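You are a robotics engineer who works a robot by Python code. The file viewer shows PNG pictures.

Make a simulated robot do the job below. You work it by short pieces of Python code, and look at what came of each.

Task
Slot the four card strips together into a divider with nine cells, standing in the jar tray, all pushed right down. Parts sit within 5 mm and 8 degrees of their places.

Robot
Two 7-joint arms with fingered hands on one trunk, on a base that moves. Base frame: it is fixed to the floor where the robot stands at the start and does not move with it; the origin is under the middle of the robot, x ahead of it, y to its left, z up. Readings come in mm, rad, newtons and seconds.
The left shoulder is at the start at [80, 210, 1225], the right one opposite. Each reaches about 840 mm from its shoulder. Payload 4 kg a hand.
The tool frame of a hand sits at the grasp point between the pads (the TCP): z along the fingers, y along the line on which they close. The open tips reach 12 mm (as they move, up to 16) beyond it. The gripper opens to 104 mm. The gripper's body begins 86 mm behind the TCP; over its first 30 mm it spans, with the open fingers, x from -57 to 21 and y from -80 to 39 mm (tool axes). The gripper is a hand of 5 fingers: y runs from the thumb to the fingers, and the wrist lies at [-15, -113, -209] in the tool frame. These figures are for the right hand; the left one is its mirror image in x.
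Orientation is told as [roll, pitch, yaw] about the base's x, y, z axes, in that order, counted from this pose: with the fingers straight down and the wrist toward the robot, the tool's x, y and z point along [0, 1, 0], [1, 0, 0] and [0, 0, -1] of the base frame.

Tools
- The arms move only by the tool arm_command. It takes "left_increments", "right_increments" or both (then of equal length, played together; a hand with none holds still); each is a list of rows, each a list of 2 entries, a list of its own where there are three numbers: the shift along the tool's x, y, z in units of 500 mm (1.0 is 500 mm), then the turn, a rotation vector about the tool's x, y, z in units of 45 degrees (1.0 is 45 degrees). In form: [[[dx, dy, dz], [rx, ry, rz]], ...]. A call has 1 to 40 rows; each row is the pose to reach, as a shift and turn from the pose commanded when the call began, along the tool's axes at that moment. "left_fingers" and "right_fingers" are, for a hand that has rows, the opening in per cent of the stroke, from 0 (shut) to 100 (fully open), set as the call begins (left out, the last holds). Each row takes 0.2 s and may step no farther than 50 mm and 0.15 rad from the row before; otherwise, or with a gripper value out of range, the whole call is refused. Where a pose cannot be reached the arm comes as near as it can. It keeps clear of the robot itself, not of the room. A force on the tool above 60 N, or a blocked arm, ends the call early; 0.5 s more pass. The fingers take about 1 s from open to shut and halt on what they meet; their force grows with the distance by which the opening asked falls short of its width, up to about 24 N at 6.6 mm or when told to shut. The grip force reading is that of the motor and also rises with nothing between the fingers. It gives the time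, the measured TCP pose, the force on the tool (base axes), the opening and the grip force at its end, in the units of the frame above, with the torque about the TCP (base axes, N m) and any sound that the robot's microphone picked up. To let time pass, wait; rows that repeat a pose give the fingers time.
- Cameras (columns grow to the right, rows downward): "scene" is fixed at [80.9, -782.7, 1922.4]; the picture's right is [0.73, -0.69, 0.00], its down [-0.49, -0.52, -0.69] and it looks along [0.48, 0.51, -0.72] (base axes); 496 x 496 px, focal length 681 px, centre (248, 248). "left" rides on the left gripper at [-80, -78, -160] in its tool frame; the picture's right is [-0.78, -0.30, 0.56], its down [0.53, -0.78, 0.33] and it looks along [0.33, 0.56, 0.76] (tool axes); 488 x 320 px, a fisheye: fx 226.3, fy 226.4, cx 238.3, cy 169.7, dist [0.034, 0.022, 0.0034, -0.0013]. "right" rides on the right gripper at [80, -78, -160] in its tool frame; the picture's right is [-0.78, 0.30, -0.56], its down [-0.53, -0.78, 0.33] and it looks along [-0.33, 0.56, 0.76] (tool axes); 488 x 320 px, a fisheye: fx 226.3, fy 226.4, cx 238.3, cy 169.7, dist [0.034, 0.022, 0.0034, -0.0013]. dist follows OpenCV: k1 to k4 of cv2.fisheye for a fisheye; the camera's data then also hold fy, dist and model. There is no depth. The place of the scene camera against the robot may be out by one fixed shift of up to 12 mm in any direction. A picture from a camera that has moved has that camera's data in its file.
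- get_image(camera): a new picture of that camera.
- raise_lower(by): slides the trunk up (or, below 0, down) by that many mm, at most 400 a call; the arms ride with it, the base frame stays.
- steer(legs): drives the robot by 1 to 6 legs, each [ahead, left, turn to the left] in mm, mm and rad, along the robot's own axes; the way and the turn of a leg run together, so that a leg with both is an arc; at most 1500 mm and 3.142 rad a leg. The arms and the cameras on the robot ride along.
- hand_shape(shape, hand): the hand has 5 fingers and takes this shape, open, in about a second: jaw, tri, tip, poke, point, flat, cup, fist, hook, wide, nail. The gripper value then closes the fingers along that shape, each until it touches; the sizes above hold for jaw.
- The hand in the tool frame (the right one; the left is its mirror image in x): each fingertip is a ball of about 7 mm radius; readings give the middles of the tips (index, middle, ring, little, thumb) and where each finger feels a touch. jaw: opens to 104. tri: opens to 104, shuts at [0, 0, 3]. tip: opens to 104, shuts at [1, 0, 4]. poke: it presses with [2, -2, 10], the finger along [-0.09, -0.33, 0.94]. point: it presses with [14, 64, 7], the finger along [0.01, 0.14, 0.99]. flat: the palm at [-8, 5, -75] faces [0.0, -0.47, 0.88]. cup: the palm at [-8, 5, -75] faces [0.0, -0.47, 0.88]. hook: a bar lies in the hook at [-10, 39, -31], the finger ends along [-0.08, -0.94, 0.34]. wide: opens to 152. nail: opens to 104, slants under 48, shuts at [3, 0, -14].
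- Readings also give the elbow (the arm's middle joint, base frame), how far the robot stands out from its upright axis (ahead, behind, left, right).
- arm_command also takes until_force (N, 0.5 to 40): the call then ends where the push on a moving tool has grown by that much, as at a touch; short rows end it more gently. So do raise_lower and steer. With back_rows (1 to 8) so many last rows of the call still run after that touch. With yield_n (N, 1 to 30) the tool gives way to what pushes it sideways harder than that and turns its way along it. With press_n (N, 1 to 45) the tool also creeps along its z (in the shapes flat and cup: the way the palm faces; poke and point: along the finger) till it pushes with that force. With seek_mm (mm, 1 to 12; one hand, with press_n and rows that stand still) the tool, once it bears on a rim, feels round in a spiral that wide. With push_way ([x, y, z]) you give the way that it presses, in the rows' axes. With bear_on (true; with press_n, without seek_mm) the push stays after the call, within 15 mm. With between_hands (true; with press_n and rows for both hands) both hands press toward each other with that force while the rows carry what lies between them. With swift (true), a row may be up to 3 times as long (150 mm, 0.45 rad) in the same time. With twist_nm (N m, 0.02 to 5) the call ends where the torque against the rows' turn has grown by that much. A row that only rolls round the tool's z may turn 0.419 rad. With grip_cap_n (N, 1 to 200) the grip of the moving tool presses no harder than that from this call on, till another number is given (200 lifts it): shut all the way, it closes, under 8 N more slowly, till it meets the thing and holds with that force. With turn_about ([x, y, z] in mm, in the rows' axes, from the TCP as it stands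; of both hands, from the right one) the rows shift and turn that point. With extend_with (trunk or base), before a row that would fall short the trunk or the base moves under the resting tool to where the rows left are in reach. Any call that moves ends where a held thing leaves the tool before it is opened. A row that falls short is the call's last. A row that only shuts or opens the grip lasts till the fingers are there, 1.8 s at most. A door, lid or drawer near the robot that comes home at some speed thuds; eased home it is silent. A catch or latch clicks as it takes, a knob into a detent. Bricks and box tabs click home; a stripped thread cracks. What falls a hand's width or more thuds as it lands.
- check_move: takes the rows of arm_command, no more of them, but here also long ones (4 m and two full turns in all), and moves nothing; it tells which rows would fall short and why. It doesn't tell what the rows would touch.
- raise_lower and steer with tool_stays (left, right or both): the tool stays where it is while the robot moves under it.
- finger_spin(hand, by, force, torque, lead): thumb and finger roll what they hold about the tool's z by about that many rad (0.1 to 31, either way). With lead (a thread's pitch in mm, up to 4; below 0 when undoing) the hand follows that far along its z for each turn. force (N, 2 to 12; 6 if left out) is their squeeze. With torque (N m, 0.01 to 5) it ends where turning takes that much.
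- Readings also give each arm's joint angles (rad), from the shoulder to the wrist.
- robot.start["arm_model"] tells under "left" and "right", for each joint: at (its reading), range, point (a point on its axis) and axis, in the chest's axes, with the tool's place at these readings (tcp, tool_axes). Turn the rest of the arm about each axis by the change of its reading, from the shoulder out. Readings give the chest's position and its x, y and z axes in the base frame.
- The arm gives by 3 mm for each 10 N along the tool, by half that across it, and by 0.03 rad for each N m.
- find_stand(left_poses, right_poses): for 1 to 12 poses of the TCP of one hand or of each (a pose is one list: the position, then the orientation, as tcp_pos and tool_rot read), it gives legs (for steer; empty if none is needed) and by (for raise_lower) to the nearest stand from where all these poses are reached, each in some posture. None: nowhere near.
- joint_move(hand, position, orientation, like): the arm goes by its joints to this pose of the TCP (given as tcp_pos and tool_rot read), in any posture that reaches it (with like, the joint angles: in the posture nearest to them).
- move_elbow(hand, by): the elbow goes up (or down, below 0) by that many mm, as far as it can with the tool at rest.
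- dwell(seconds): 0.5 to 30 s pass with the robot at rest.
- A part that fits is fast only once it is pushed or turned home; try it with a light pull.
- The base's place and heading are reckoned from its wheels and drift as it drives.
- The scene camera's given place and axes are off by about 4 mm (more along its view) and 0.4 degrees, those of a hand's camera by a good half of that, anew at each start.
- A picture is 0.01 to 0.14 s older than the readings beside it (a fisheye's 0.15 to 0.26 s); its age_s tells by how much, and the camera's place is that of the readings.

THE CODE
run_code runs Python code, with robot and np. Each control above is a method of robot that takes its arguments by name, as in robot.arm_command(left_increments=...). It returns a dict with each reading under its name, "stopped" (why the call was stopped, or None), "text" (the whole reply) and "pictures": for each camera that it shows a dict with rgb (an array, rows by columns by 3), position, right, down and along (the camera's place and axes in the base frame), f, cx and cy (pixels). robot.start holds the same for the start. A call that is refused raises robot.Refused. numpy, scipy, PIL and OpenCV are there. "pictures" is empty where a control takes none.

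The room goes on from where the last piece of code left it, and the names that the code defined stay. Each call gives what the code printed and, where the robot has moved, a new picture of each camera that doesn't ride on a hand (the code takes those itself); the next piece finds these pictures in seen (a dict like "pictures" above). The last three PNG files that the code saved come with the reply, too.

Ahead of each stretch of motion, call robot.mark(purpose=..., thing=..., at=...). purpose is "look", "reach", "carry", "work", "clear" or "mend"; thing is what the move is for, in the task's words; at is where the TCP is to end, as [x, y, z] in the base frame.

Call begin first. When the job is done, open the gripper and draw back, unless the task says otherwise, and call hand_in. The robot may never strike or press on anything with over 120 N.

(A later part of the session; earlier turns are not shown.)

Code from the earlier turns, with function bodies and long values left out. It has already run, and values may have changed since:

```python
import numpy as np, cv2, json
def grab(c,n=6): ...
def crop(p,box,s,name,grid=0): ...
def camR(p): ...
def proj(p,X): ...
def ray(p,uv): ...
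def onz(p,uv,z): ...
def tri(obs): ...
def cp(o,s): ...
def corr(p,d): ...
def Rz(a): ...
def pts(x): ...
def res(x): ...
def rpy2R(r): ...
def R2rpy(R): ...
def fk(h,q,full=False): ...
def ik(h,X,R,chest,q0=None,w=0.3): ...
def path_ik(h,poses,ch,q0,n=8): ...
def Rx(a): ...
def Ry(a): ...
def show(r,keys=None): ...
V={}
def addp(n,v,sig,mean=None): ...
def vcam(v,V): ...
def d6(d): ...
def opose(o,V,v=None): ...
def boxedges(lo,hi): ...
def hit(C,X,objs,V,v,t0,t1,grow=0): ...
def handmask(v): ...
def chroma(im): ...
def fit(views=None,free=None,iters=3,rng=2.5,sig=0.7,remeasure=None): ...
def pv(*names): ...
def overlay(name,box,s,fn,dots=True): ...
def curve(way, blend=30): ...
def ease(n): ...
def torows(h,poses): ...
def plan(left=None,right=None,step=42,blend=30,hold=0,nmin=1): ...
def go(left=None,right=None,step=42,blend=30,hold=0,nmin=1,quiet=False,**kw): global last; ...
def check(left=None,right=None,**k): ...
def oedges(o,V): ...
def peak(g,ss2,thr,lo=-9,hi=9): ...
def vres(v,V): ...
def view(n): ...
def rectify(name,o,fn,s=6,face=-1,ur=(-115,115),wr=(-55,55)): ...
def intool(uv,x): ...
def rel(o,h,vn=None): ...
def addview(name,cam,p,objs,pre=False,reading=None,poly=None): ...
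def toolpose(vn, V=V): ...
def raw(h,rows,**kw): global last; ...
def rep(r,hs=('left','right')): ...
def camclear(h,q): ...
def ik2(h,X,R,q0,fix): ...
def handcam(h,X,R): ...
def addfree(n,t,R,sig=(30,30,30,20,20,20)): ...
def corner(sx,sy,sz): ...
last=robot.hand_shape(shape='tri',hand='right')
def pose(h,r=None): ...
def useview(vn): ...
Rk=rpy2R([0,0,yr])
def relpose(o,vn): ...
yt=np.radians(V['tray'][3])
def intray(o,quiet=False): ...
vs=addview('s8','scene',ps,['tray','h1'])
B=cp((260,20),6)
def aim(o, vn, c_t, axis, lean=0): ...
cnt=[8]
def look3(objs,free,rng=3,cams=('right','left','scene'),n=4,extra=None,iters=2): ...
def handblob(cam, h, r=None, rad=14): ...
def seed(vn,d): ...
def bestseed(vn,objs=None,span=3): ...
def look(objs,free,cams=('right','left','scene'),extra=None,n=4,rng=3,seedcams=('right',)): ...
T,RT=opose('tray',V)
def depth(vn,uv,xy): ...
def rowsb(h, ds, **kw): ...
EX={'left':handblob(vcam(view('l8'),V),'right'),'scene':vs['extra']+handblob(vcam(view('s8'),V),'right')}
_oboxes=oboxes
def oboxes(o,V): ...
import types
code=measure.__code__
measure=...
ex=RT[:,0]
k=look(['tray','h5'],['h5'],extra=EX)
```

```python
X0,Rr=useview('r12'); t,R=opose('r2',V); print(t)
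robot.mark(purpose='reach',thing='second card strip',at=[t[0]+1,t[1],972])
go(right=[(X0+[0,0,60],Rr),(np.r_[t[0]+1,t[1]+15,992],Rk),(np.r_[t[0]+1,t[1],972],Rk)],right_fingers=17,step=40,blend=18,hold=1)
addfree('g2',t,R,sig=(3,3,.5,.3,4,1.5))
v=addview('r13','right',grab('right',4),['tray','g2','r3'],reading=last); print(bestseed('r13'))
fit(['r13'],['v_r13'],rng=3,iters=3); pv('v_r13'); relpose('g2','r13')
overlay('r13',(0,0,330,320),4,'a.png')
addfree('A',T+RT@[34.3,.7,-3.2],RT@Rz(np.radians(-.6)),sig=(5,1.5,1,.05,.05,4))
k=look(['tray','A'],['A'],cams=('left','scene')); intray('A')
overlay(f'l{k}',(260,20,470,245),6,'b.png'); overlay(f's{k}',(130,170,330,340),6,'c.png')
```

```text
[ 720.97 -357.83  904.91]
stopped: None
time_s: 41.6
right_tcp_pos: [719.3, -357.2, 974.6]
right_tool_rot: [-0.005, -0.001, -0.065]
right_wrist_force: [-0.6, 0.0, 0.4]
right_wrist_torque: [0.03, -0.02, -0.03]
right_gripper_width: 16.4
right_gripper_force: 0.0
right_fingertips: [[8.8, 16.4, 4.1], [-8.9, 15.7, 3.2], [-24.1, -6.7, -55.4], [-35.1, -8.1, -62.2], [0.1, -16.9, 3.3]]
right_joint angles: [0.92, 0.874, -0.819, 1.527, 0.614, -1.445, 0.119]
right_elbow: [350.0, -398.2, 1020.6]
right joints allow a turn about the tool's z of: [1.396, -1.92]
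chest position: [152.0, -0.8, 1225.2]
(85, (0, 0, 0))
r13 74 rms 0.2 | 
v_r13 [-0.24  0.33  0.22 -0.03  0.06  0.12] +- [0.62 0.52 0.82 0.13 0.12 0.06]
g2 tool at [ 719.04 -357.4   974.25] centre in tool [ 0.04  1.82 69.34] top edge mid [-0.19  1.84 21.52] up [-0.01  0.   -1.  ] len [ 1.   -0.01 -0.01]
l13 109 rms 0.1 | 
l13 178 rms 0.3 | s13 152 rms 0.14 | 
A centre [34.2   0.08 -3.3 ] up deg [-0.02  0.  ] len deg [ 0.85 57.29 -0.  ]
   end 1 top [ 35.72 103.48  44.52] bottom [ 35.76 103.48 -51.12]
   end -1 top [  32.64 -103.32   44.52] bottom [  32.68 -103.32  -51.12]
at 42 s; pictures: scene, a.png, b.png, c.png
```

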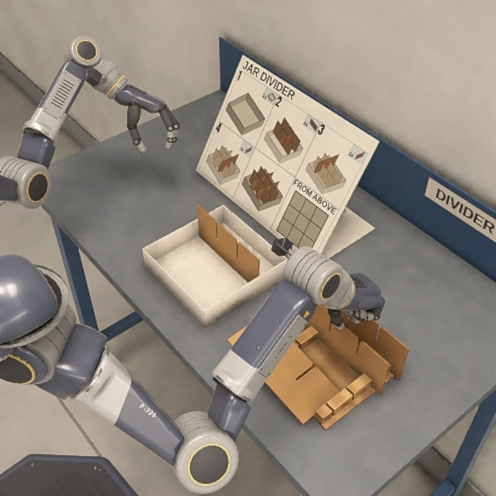

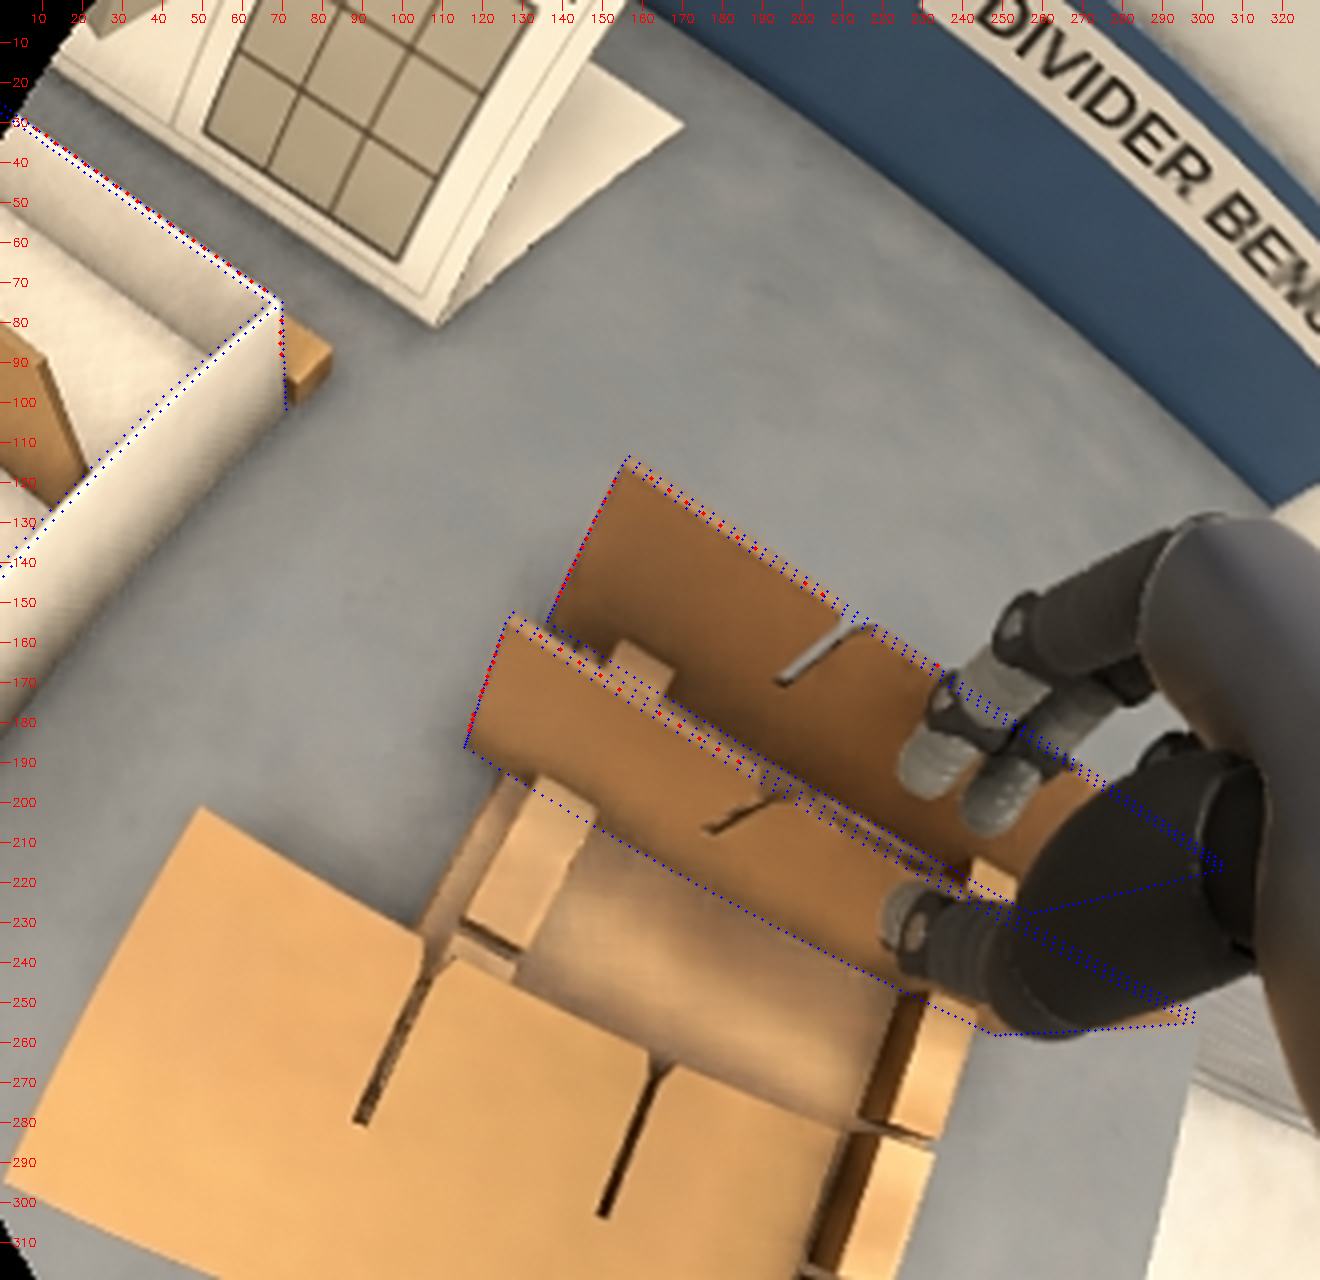

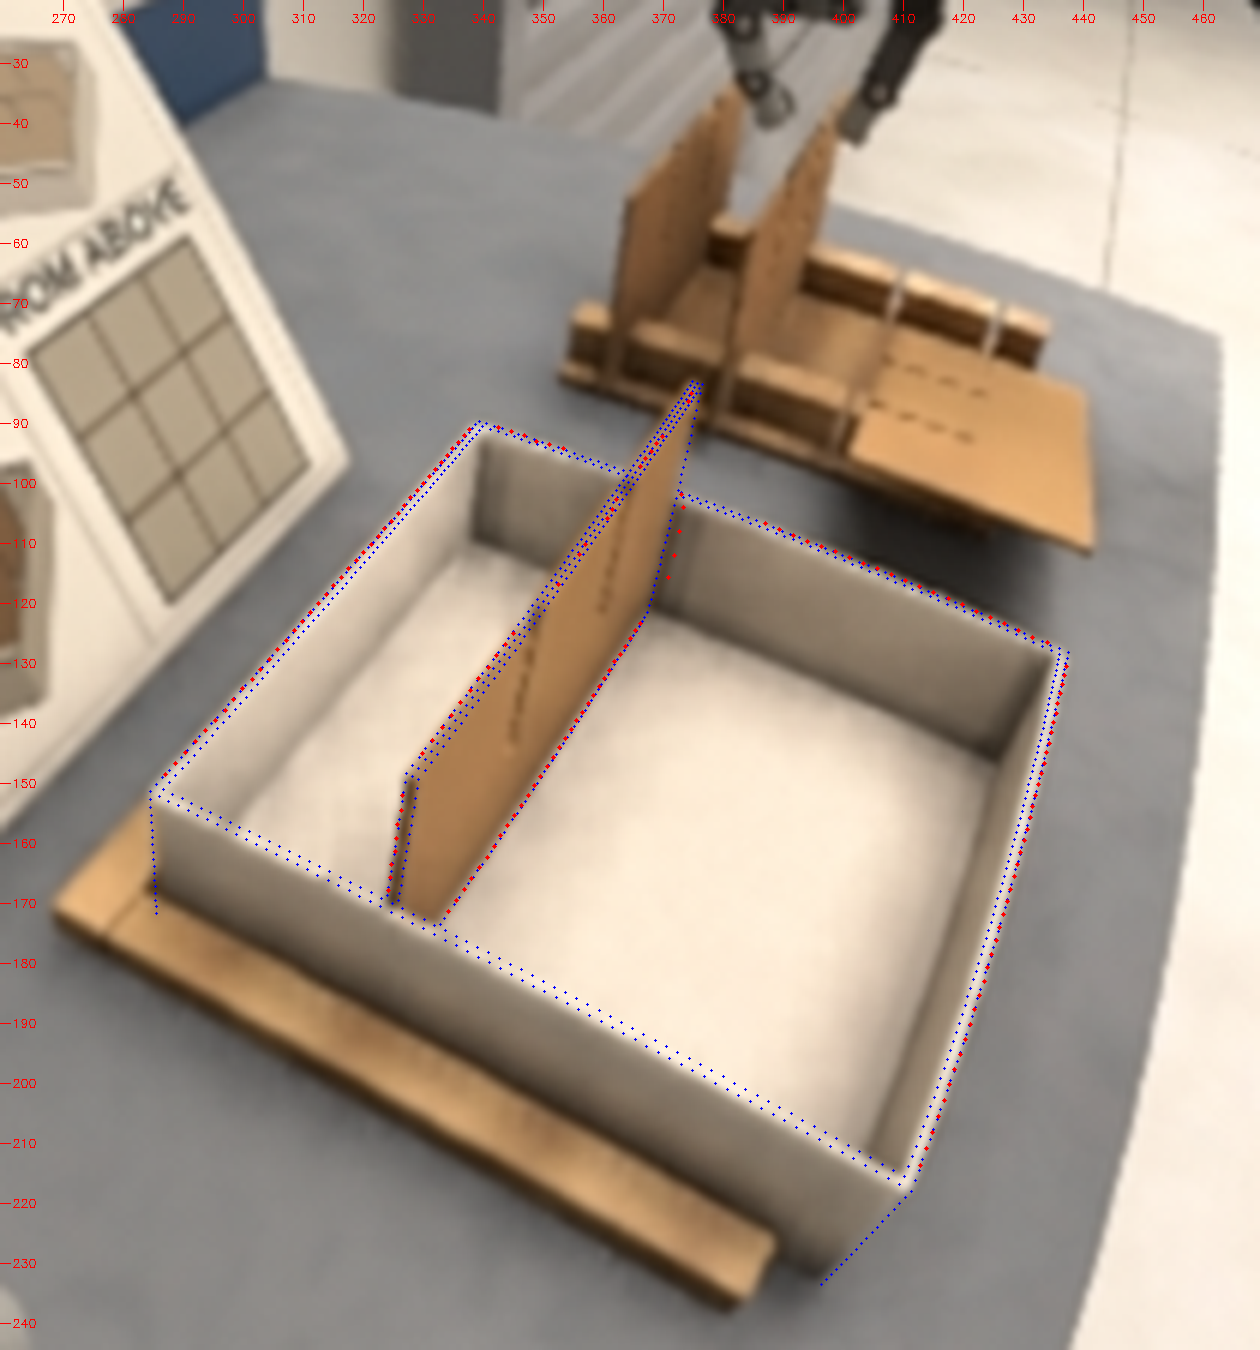

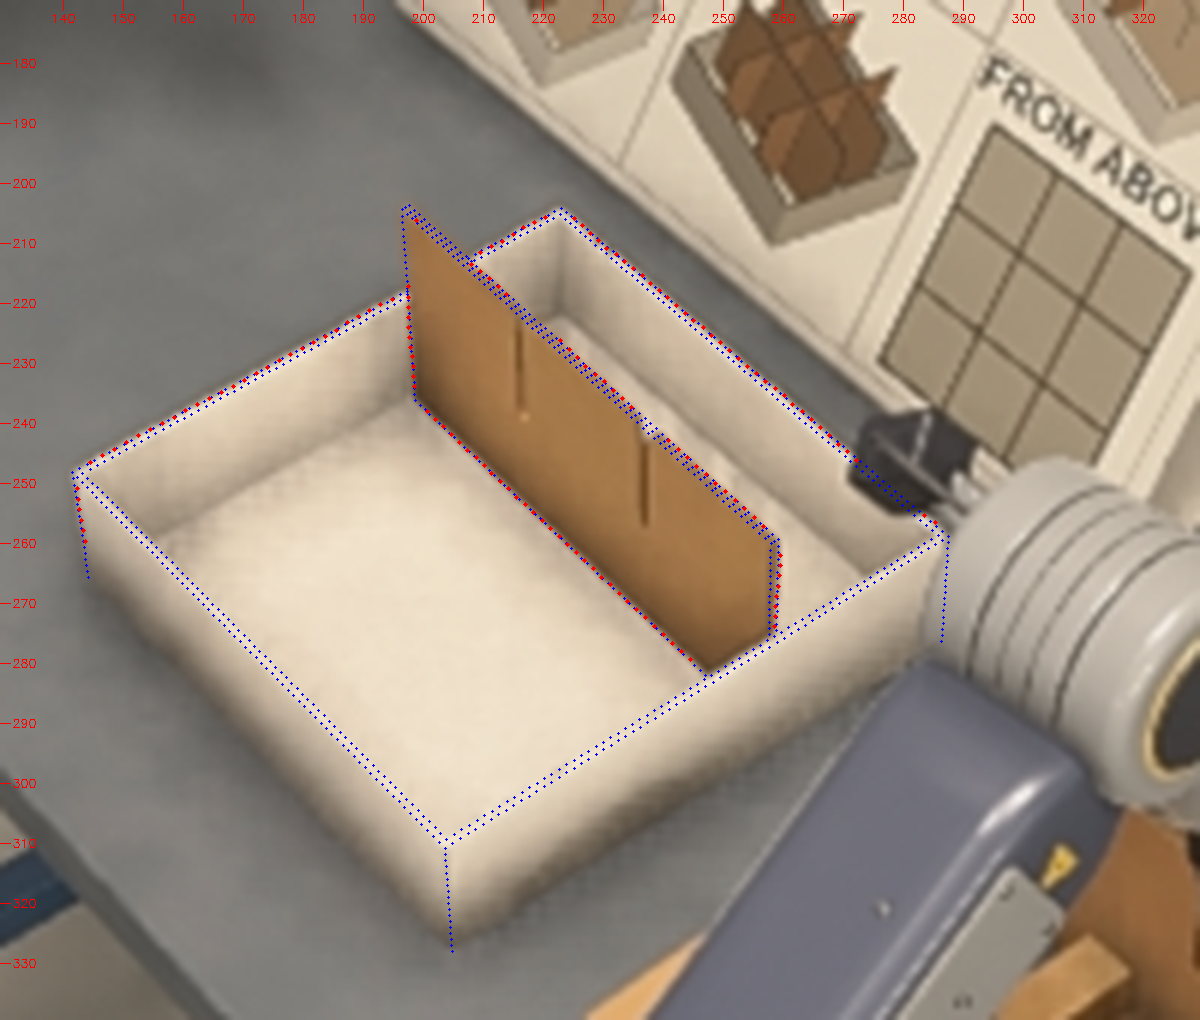

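```python
robot.mark(purpose='reach',thing='second card strip',at=[722,-358,936])
raw('right',[[-.5,2.5,6],[-.7,3,19],[-.7,3,32],[-.7,3,38.5]])
raw('right',[[0,0,0]]*3,right_fingers=0,grip_cap_n=5)
v=addview('r14','right',grab('right',4),['tray','g2','r3'],reading=last); print(bestseed('r14'))
fit(['r14'],['v_r14','g2'],rng=3,iters=3); pv('g2','v_r14'); relpose('g2','r14')
overlay('r14',(100,60,330,290),6,'a.png')
```

```text
stopped: None
time_s: 42.7
right_tcp_pos: [722.5, -357.9, 935.4]
right_tool_rot: [-0.005, 0.0, -0.065]
right_wrist_force: [-0.3, -0.2, -0.3]
right_wrist_torque: [0.02, 0.02, -0.02]
right_gripper_width: 16.4
right_gripper_force: 0.1
right_fingertips: [[8.8, 16.4, 4.1], [-8.9, 15.7, 3.2], [-24.1, -6.7, -55.4], [-35.1, -8.1, -62.2], [0.1, -16.9, 3.3]]
right_joint angles: [0.927, 0.798, -0.843, 1.487, 0.567, -1.354, 0.084]
right_elbow: [340.3, -385.1, 1002.9]
chest position: [151.9, -0.9, 1225.2]
stopped: None
time_s: 44.2
right_tcp_pos: [722.6, -357.9, 935.8]
right_tool_rot: [-0.003, -0.001, -0.065]
right_wrist_force: [-0.3, -0.4, 0.7]
right_mean force: [0.07, 0.06, -0.08]
right_wrist_torque: [-0.03, -0.02, -0.02]
right_gripper_width: 0.1
right_gripper_force: 5.3
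right_fingertips: [[9.5, 5.6, 3.7], [-8.9, 6.3, 3.8], [-24.0, -7.5, -60.0], [-36.4, -6.4, -66.5], [-0.3, -7.9, 3.3]]
right_touch: [[9.3, -0.5, 3.4], [-8.4, 0.4, 3.6], -, -, [-0.1, -2.7, 2.2]]
right_joint angles: [0.927, 0.798, -0.843, 1.489, 0.567, -1.354, 0.084]
right_elbow: [340.3, -385.1, 1002.9]
chest position: [151.9, -0.9, 1225.2]
(67, (0, 3, 0))
r14 69 rms 0.76 | 
g2 [ 0.08 -0.35 -0.    0.04  1.77 -0.05] +- [2.92 0.93 0.5  0.29 2.   1.47]
v_r14 [-1.21 -0.37 -0.32  0.02 -0.03 -0.09] +- [0.6  0.61 1.01 0.14 0.13 0.09]
g2 tool at [ 722.49 -356.57  935.47] centre in tool [-1.6  -1.37 30.56] top edge mid [ -1.79   0.06 -17.24] up [-0.    0.03 -1.  ] len [ 1. -0. -0.]
at 44 s; pictures: scene, a.png
```

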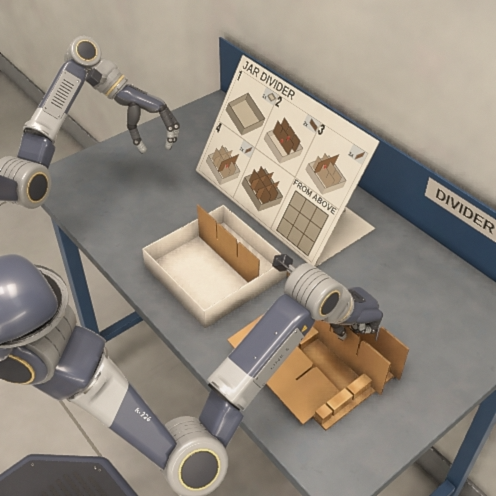

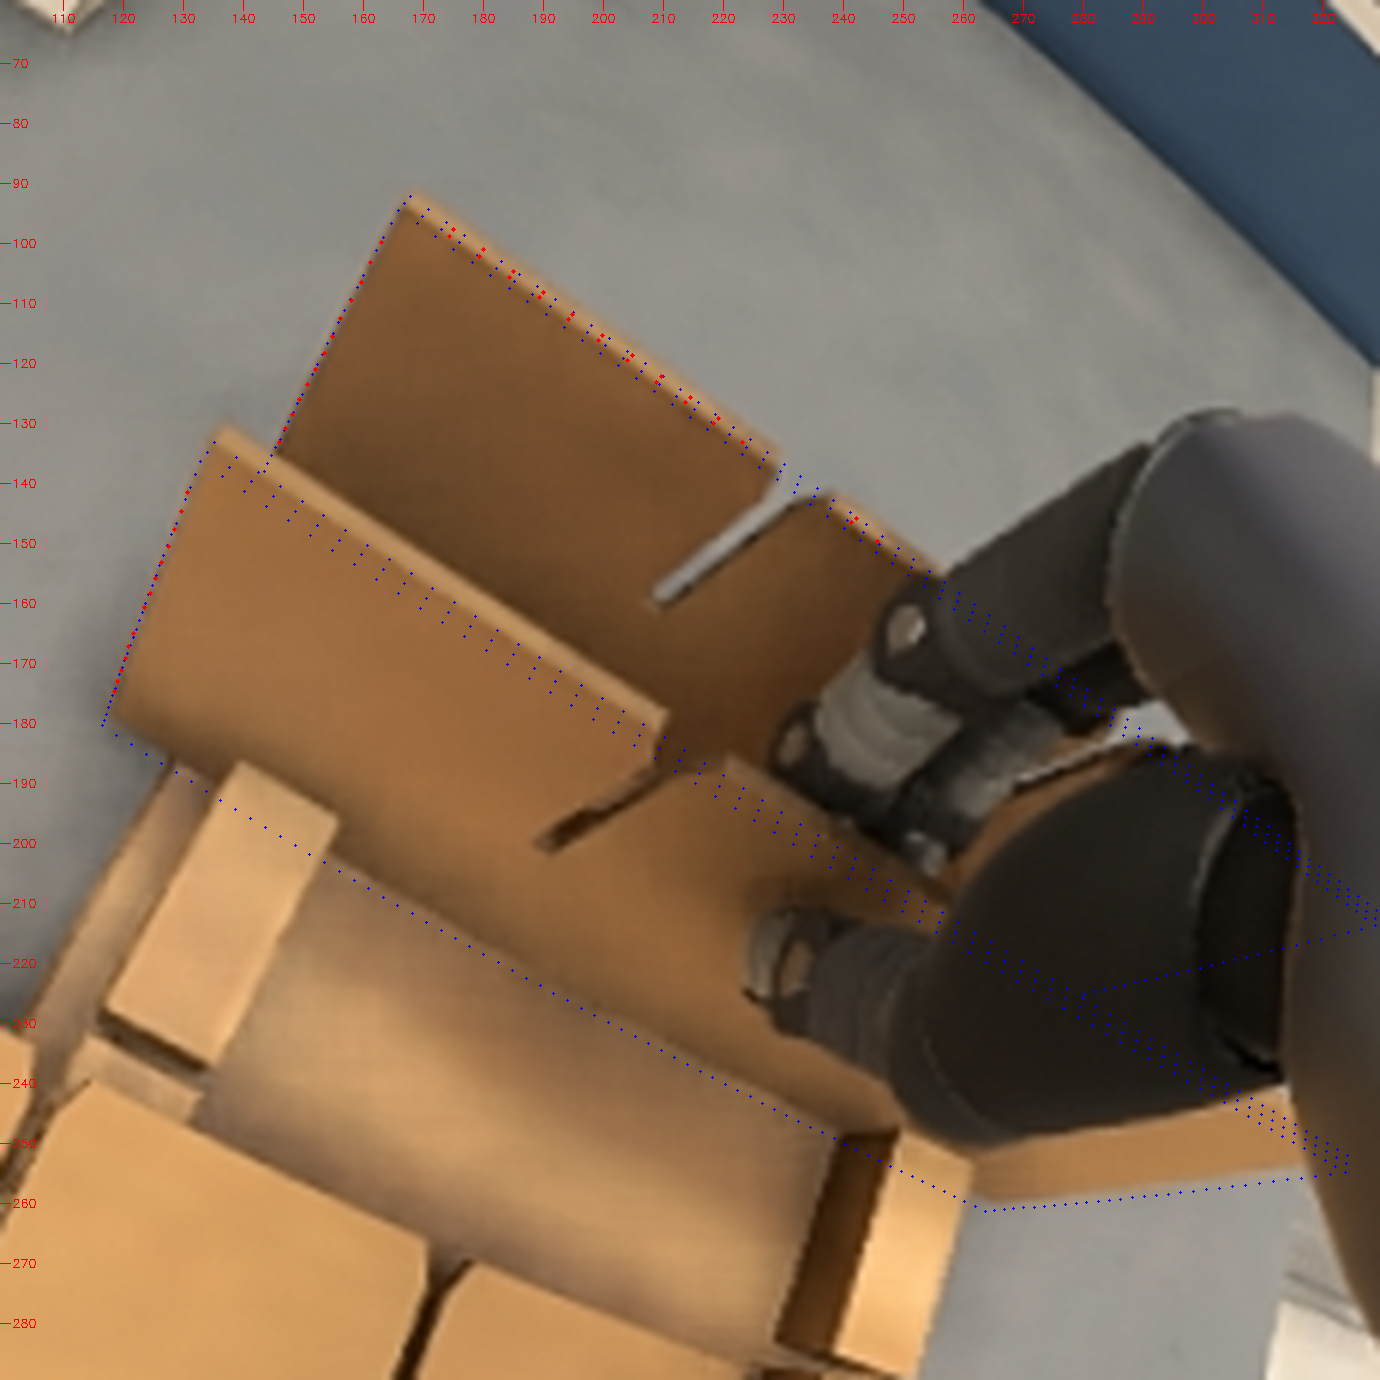

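```python
X0,Rr=pose('right'); Rt=rpy2R(np.radians([-1,-2.5,-5]))
robot.mark(purpose='carry',thing='second card strip',at=[661,-24,993])
go(right=[(X0+[0,0,78],Rr),([655,-275,1013],Rt),([660,-45,1006],Rt),([661,-24,993],Rt)],step=26,blend=22,hold=1)
pr=grab('right',4); pl=grab('left',4); ps=grab('scene',4)
crop(pr,(40,80,330,320),5,'a.png',10); crop(pl,(260,20,470,245),6,'b.png',10); crop(ps,(130,170,330,340),6,'c.png',10)
```

```text
stopped: None
time_s: 49.2
right_tcp_pos: [657.8, -24.8, 993.0]
right_tool_rot: [-0.016, -0.039, -0.087]
right_wrist_force: [-0.6, -0.1, 0.6]
right_wrist_torque: [0.0, -0.01, 0.03]
right_gripper_width: 0.1
right_gripper_force: 4.9
right_fingertips: [[9.7, 6.6, 5.0], [-8.9, 6.3, 3.8], [-24.6, -4.8, -64.0], [-37.4, -6.1, -69.5], [-0.3, -7.9, 3.3]]
right_touch: [[10.2, 0.8, 3.3], [-8.7, 1.5, 4.4], -, -, [0.5, -2.0, 3.9]]
right_joint angles: [0.159, 0.911, -1.011, 1.735, 0.216, -1.82, 0.993]
right_elbow: [452.5, -266.3, 1034.9]
right joints allow a turn about the tool's z of: [0.349, -3.665]
chest position: [151.7, 1.2, 1225.4]
at 49 s; pictures: scene, a.png, b.png, c.png
```

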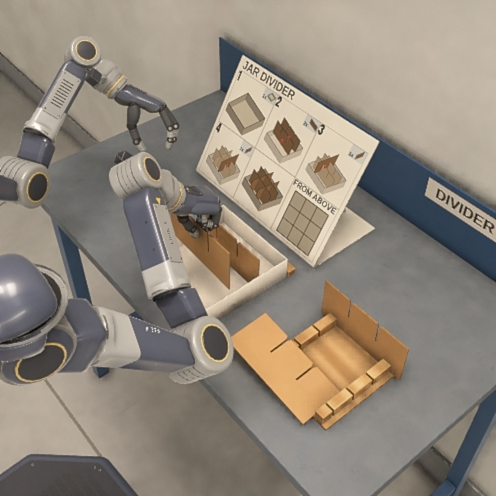

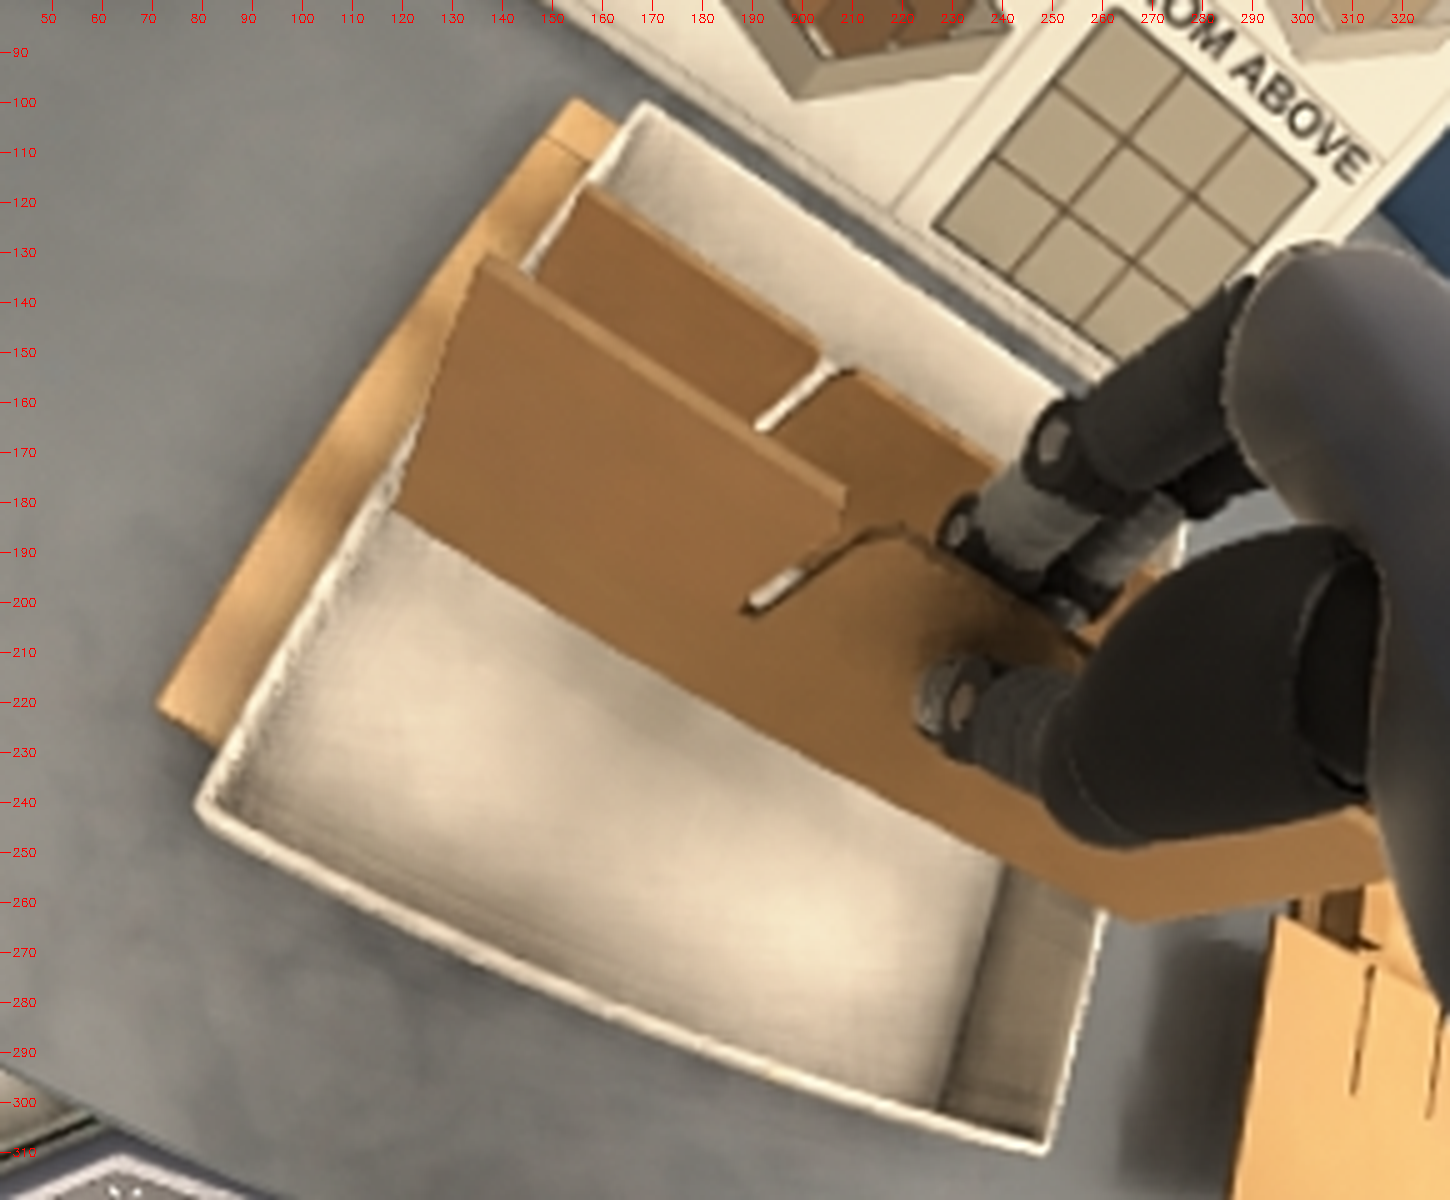

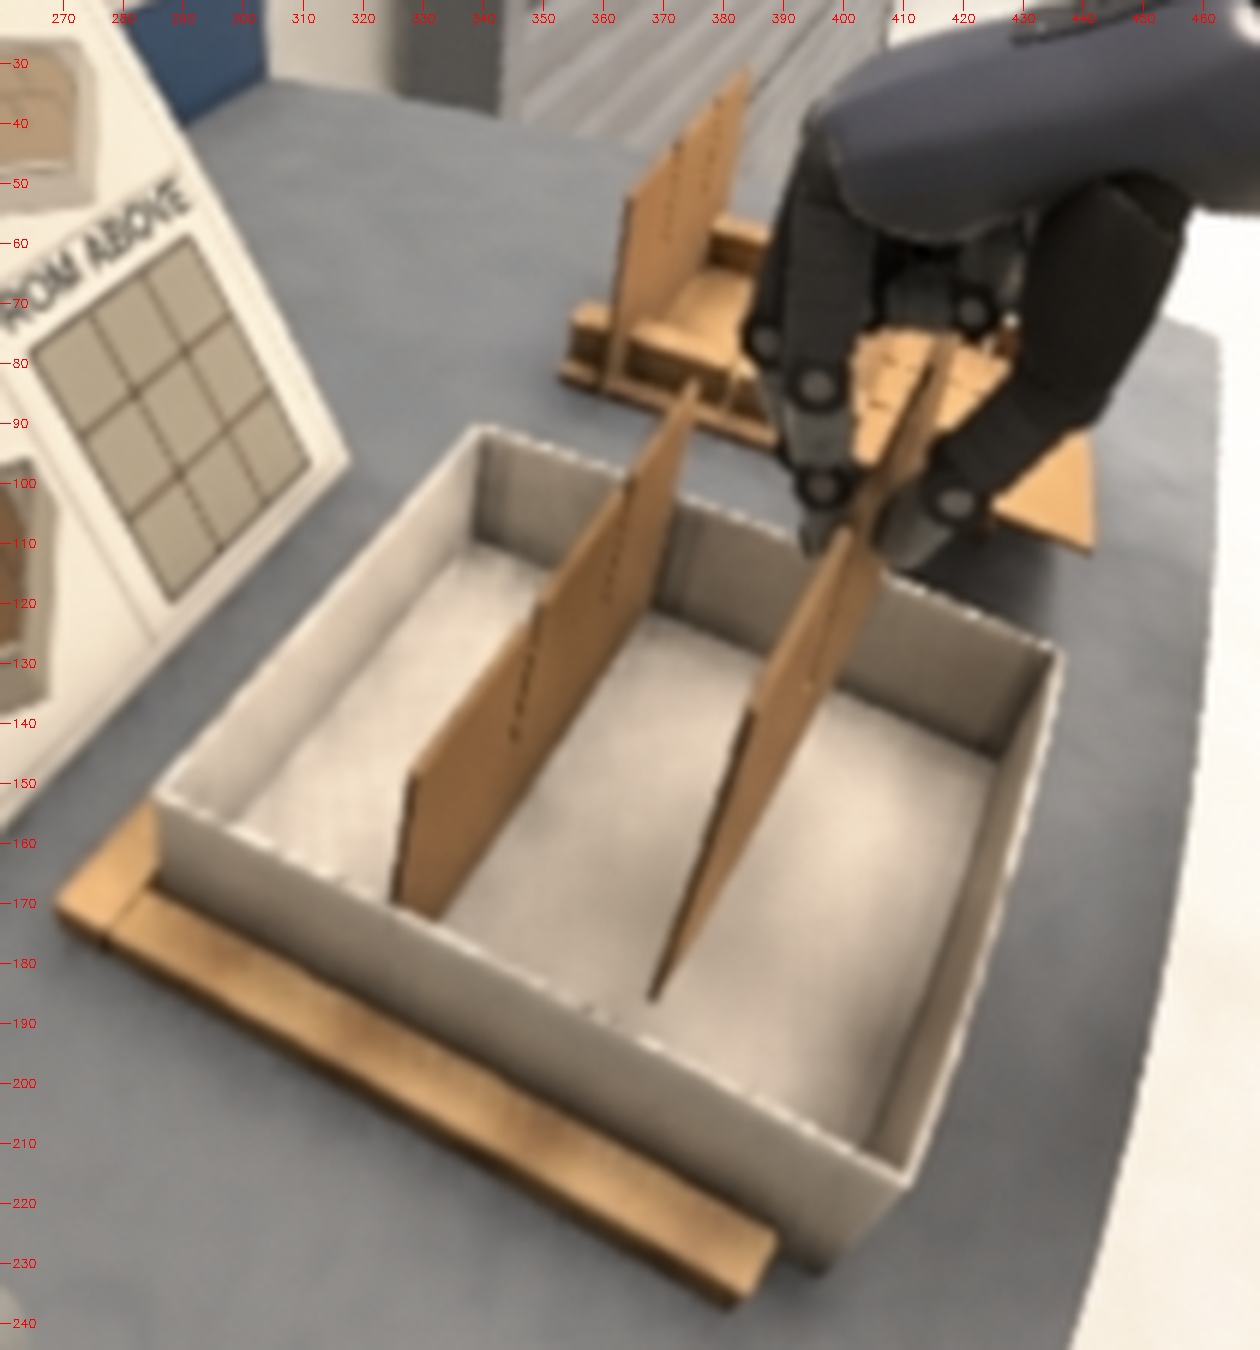

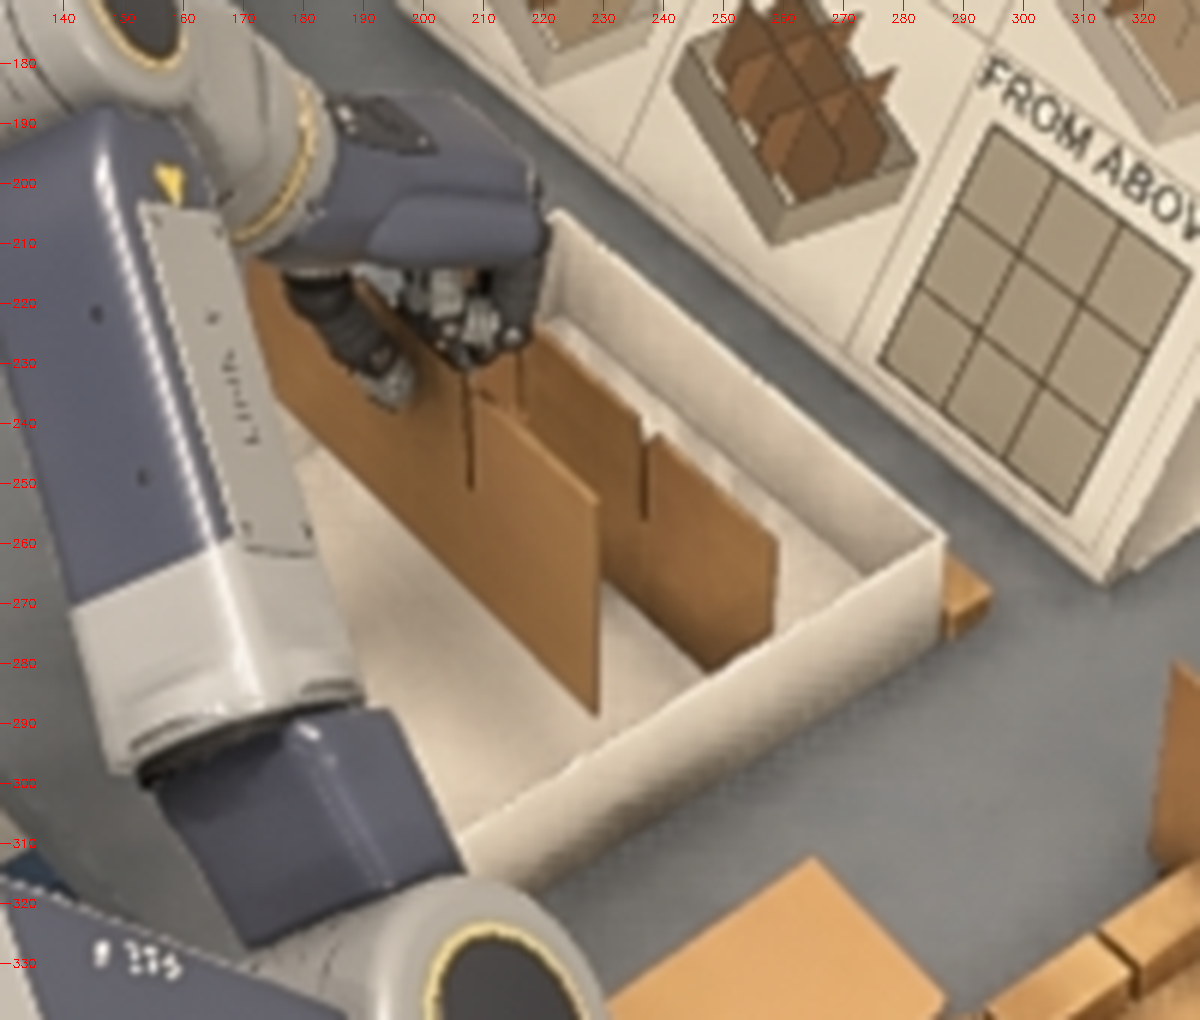

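```python
cnt[0]=15
addfree('h6',[657,-26,962],Rz(yt),sig=(10,10,10,8,8,8))
OB=['tray','A','h6']
vr=addview('r15','right',pr,OB,reading=last); vl=addview('l15','left',pl,OB,reading=last); vs=addview('s15','scene',ps,OB)
vl['extra']=handblob(vcam(view('l8'),V),'right')
SM=[[(125,170),(190,170),(222,190),(222,232),(200,240),(178,236),(190,287),(208,315),(232,330),(150,340),(125,260)]]
vs['extra']=SM
A_=cp((40,80),5); C_=cp((130,170),6)
vr['pts']=[('h6',corner(-1,-1,-1),A_(1137,922)),('h6',corner(1,1,1),A_(487,249)),('h6',corner(-1,1,-1),A_(394,508))]
vl['pts']=[('h6',corner(0,1,-1),B(653,1002)),('h6',corner(0,1,1),B(751,710))]
vs['pts']=[('h6',corner(0,-1,-1),C_(597,718)),('h6',corner(0,-1,1),C_(599,498))]
for v in (vr,vl,vs): v['skip']=['h6']
bestseed('r15',['tray','A'],2); V['v_l15']=V['v_l13'].copy()
fit(['r15','l15','s15'],['h6','v_r15','v_l15'],rng=2.5,iters=2); intray('h6')
for v in (vr,vl,vs): v['skip']=[]
fit(['r15','l15','s15'],['h6','v_r15','v_l15'],rng=2,iters=2); intray('h6'); pv('h6'); relpose('h6','r15')
overlay('r15',(40,80,330,320),5,'a.png'); overlay('l15',(300,70,450,220),8,'b.png'); overlay('s15',(130,170,330,340),6,'c.png')
```

```text
r15 77 rms 0.34 | l15 171 rms 0.34 | s15 86 rms 0.36 | 
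h6 centre [-35.78  -0.28  58.33] up deg [2.48 2.44] len deg [ 2.5  57.18 -2.54]
   end 1 top [-29.21 104.97 101.47] bottom [-33.34 100.9    6.01]
   end -1 top [ -38.22 -101.46  110.65] bottom [ -42.36 -105.52   15.19]
r15 135 rms 0.29 | l15 218 rms 0.33 | s15 137 rms 0.3 | 
h6 centre [-36.19   0.03  58.08] up deg [2.19 2.26] len deg [ 2.74 57.18 -2.36]
   end 1 top [-29.42 105.12 101.57] bottom [-33.08 101.35   6.07]
   end -1 top [ -39.29 -101.29  110.09] bottom [ -42.95 -105.06   14.59]
h6 [ 1.7   2.12  1.07 -2.31  2.14 -2.78] +- [0.23 0.23 0.48 0.2  0.15 0.12]
h6 tool at [658.06 -23.95 992.82] centre in tool [ 0.47 -0.43 29.75] top edge mid [  1.69   3.25 -17.92] up [ 0.03  0.08 -1.  ] len [1.   0.02 0.03]
at 49 s; pictures: a.png, b.png, c.png
```

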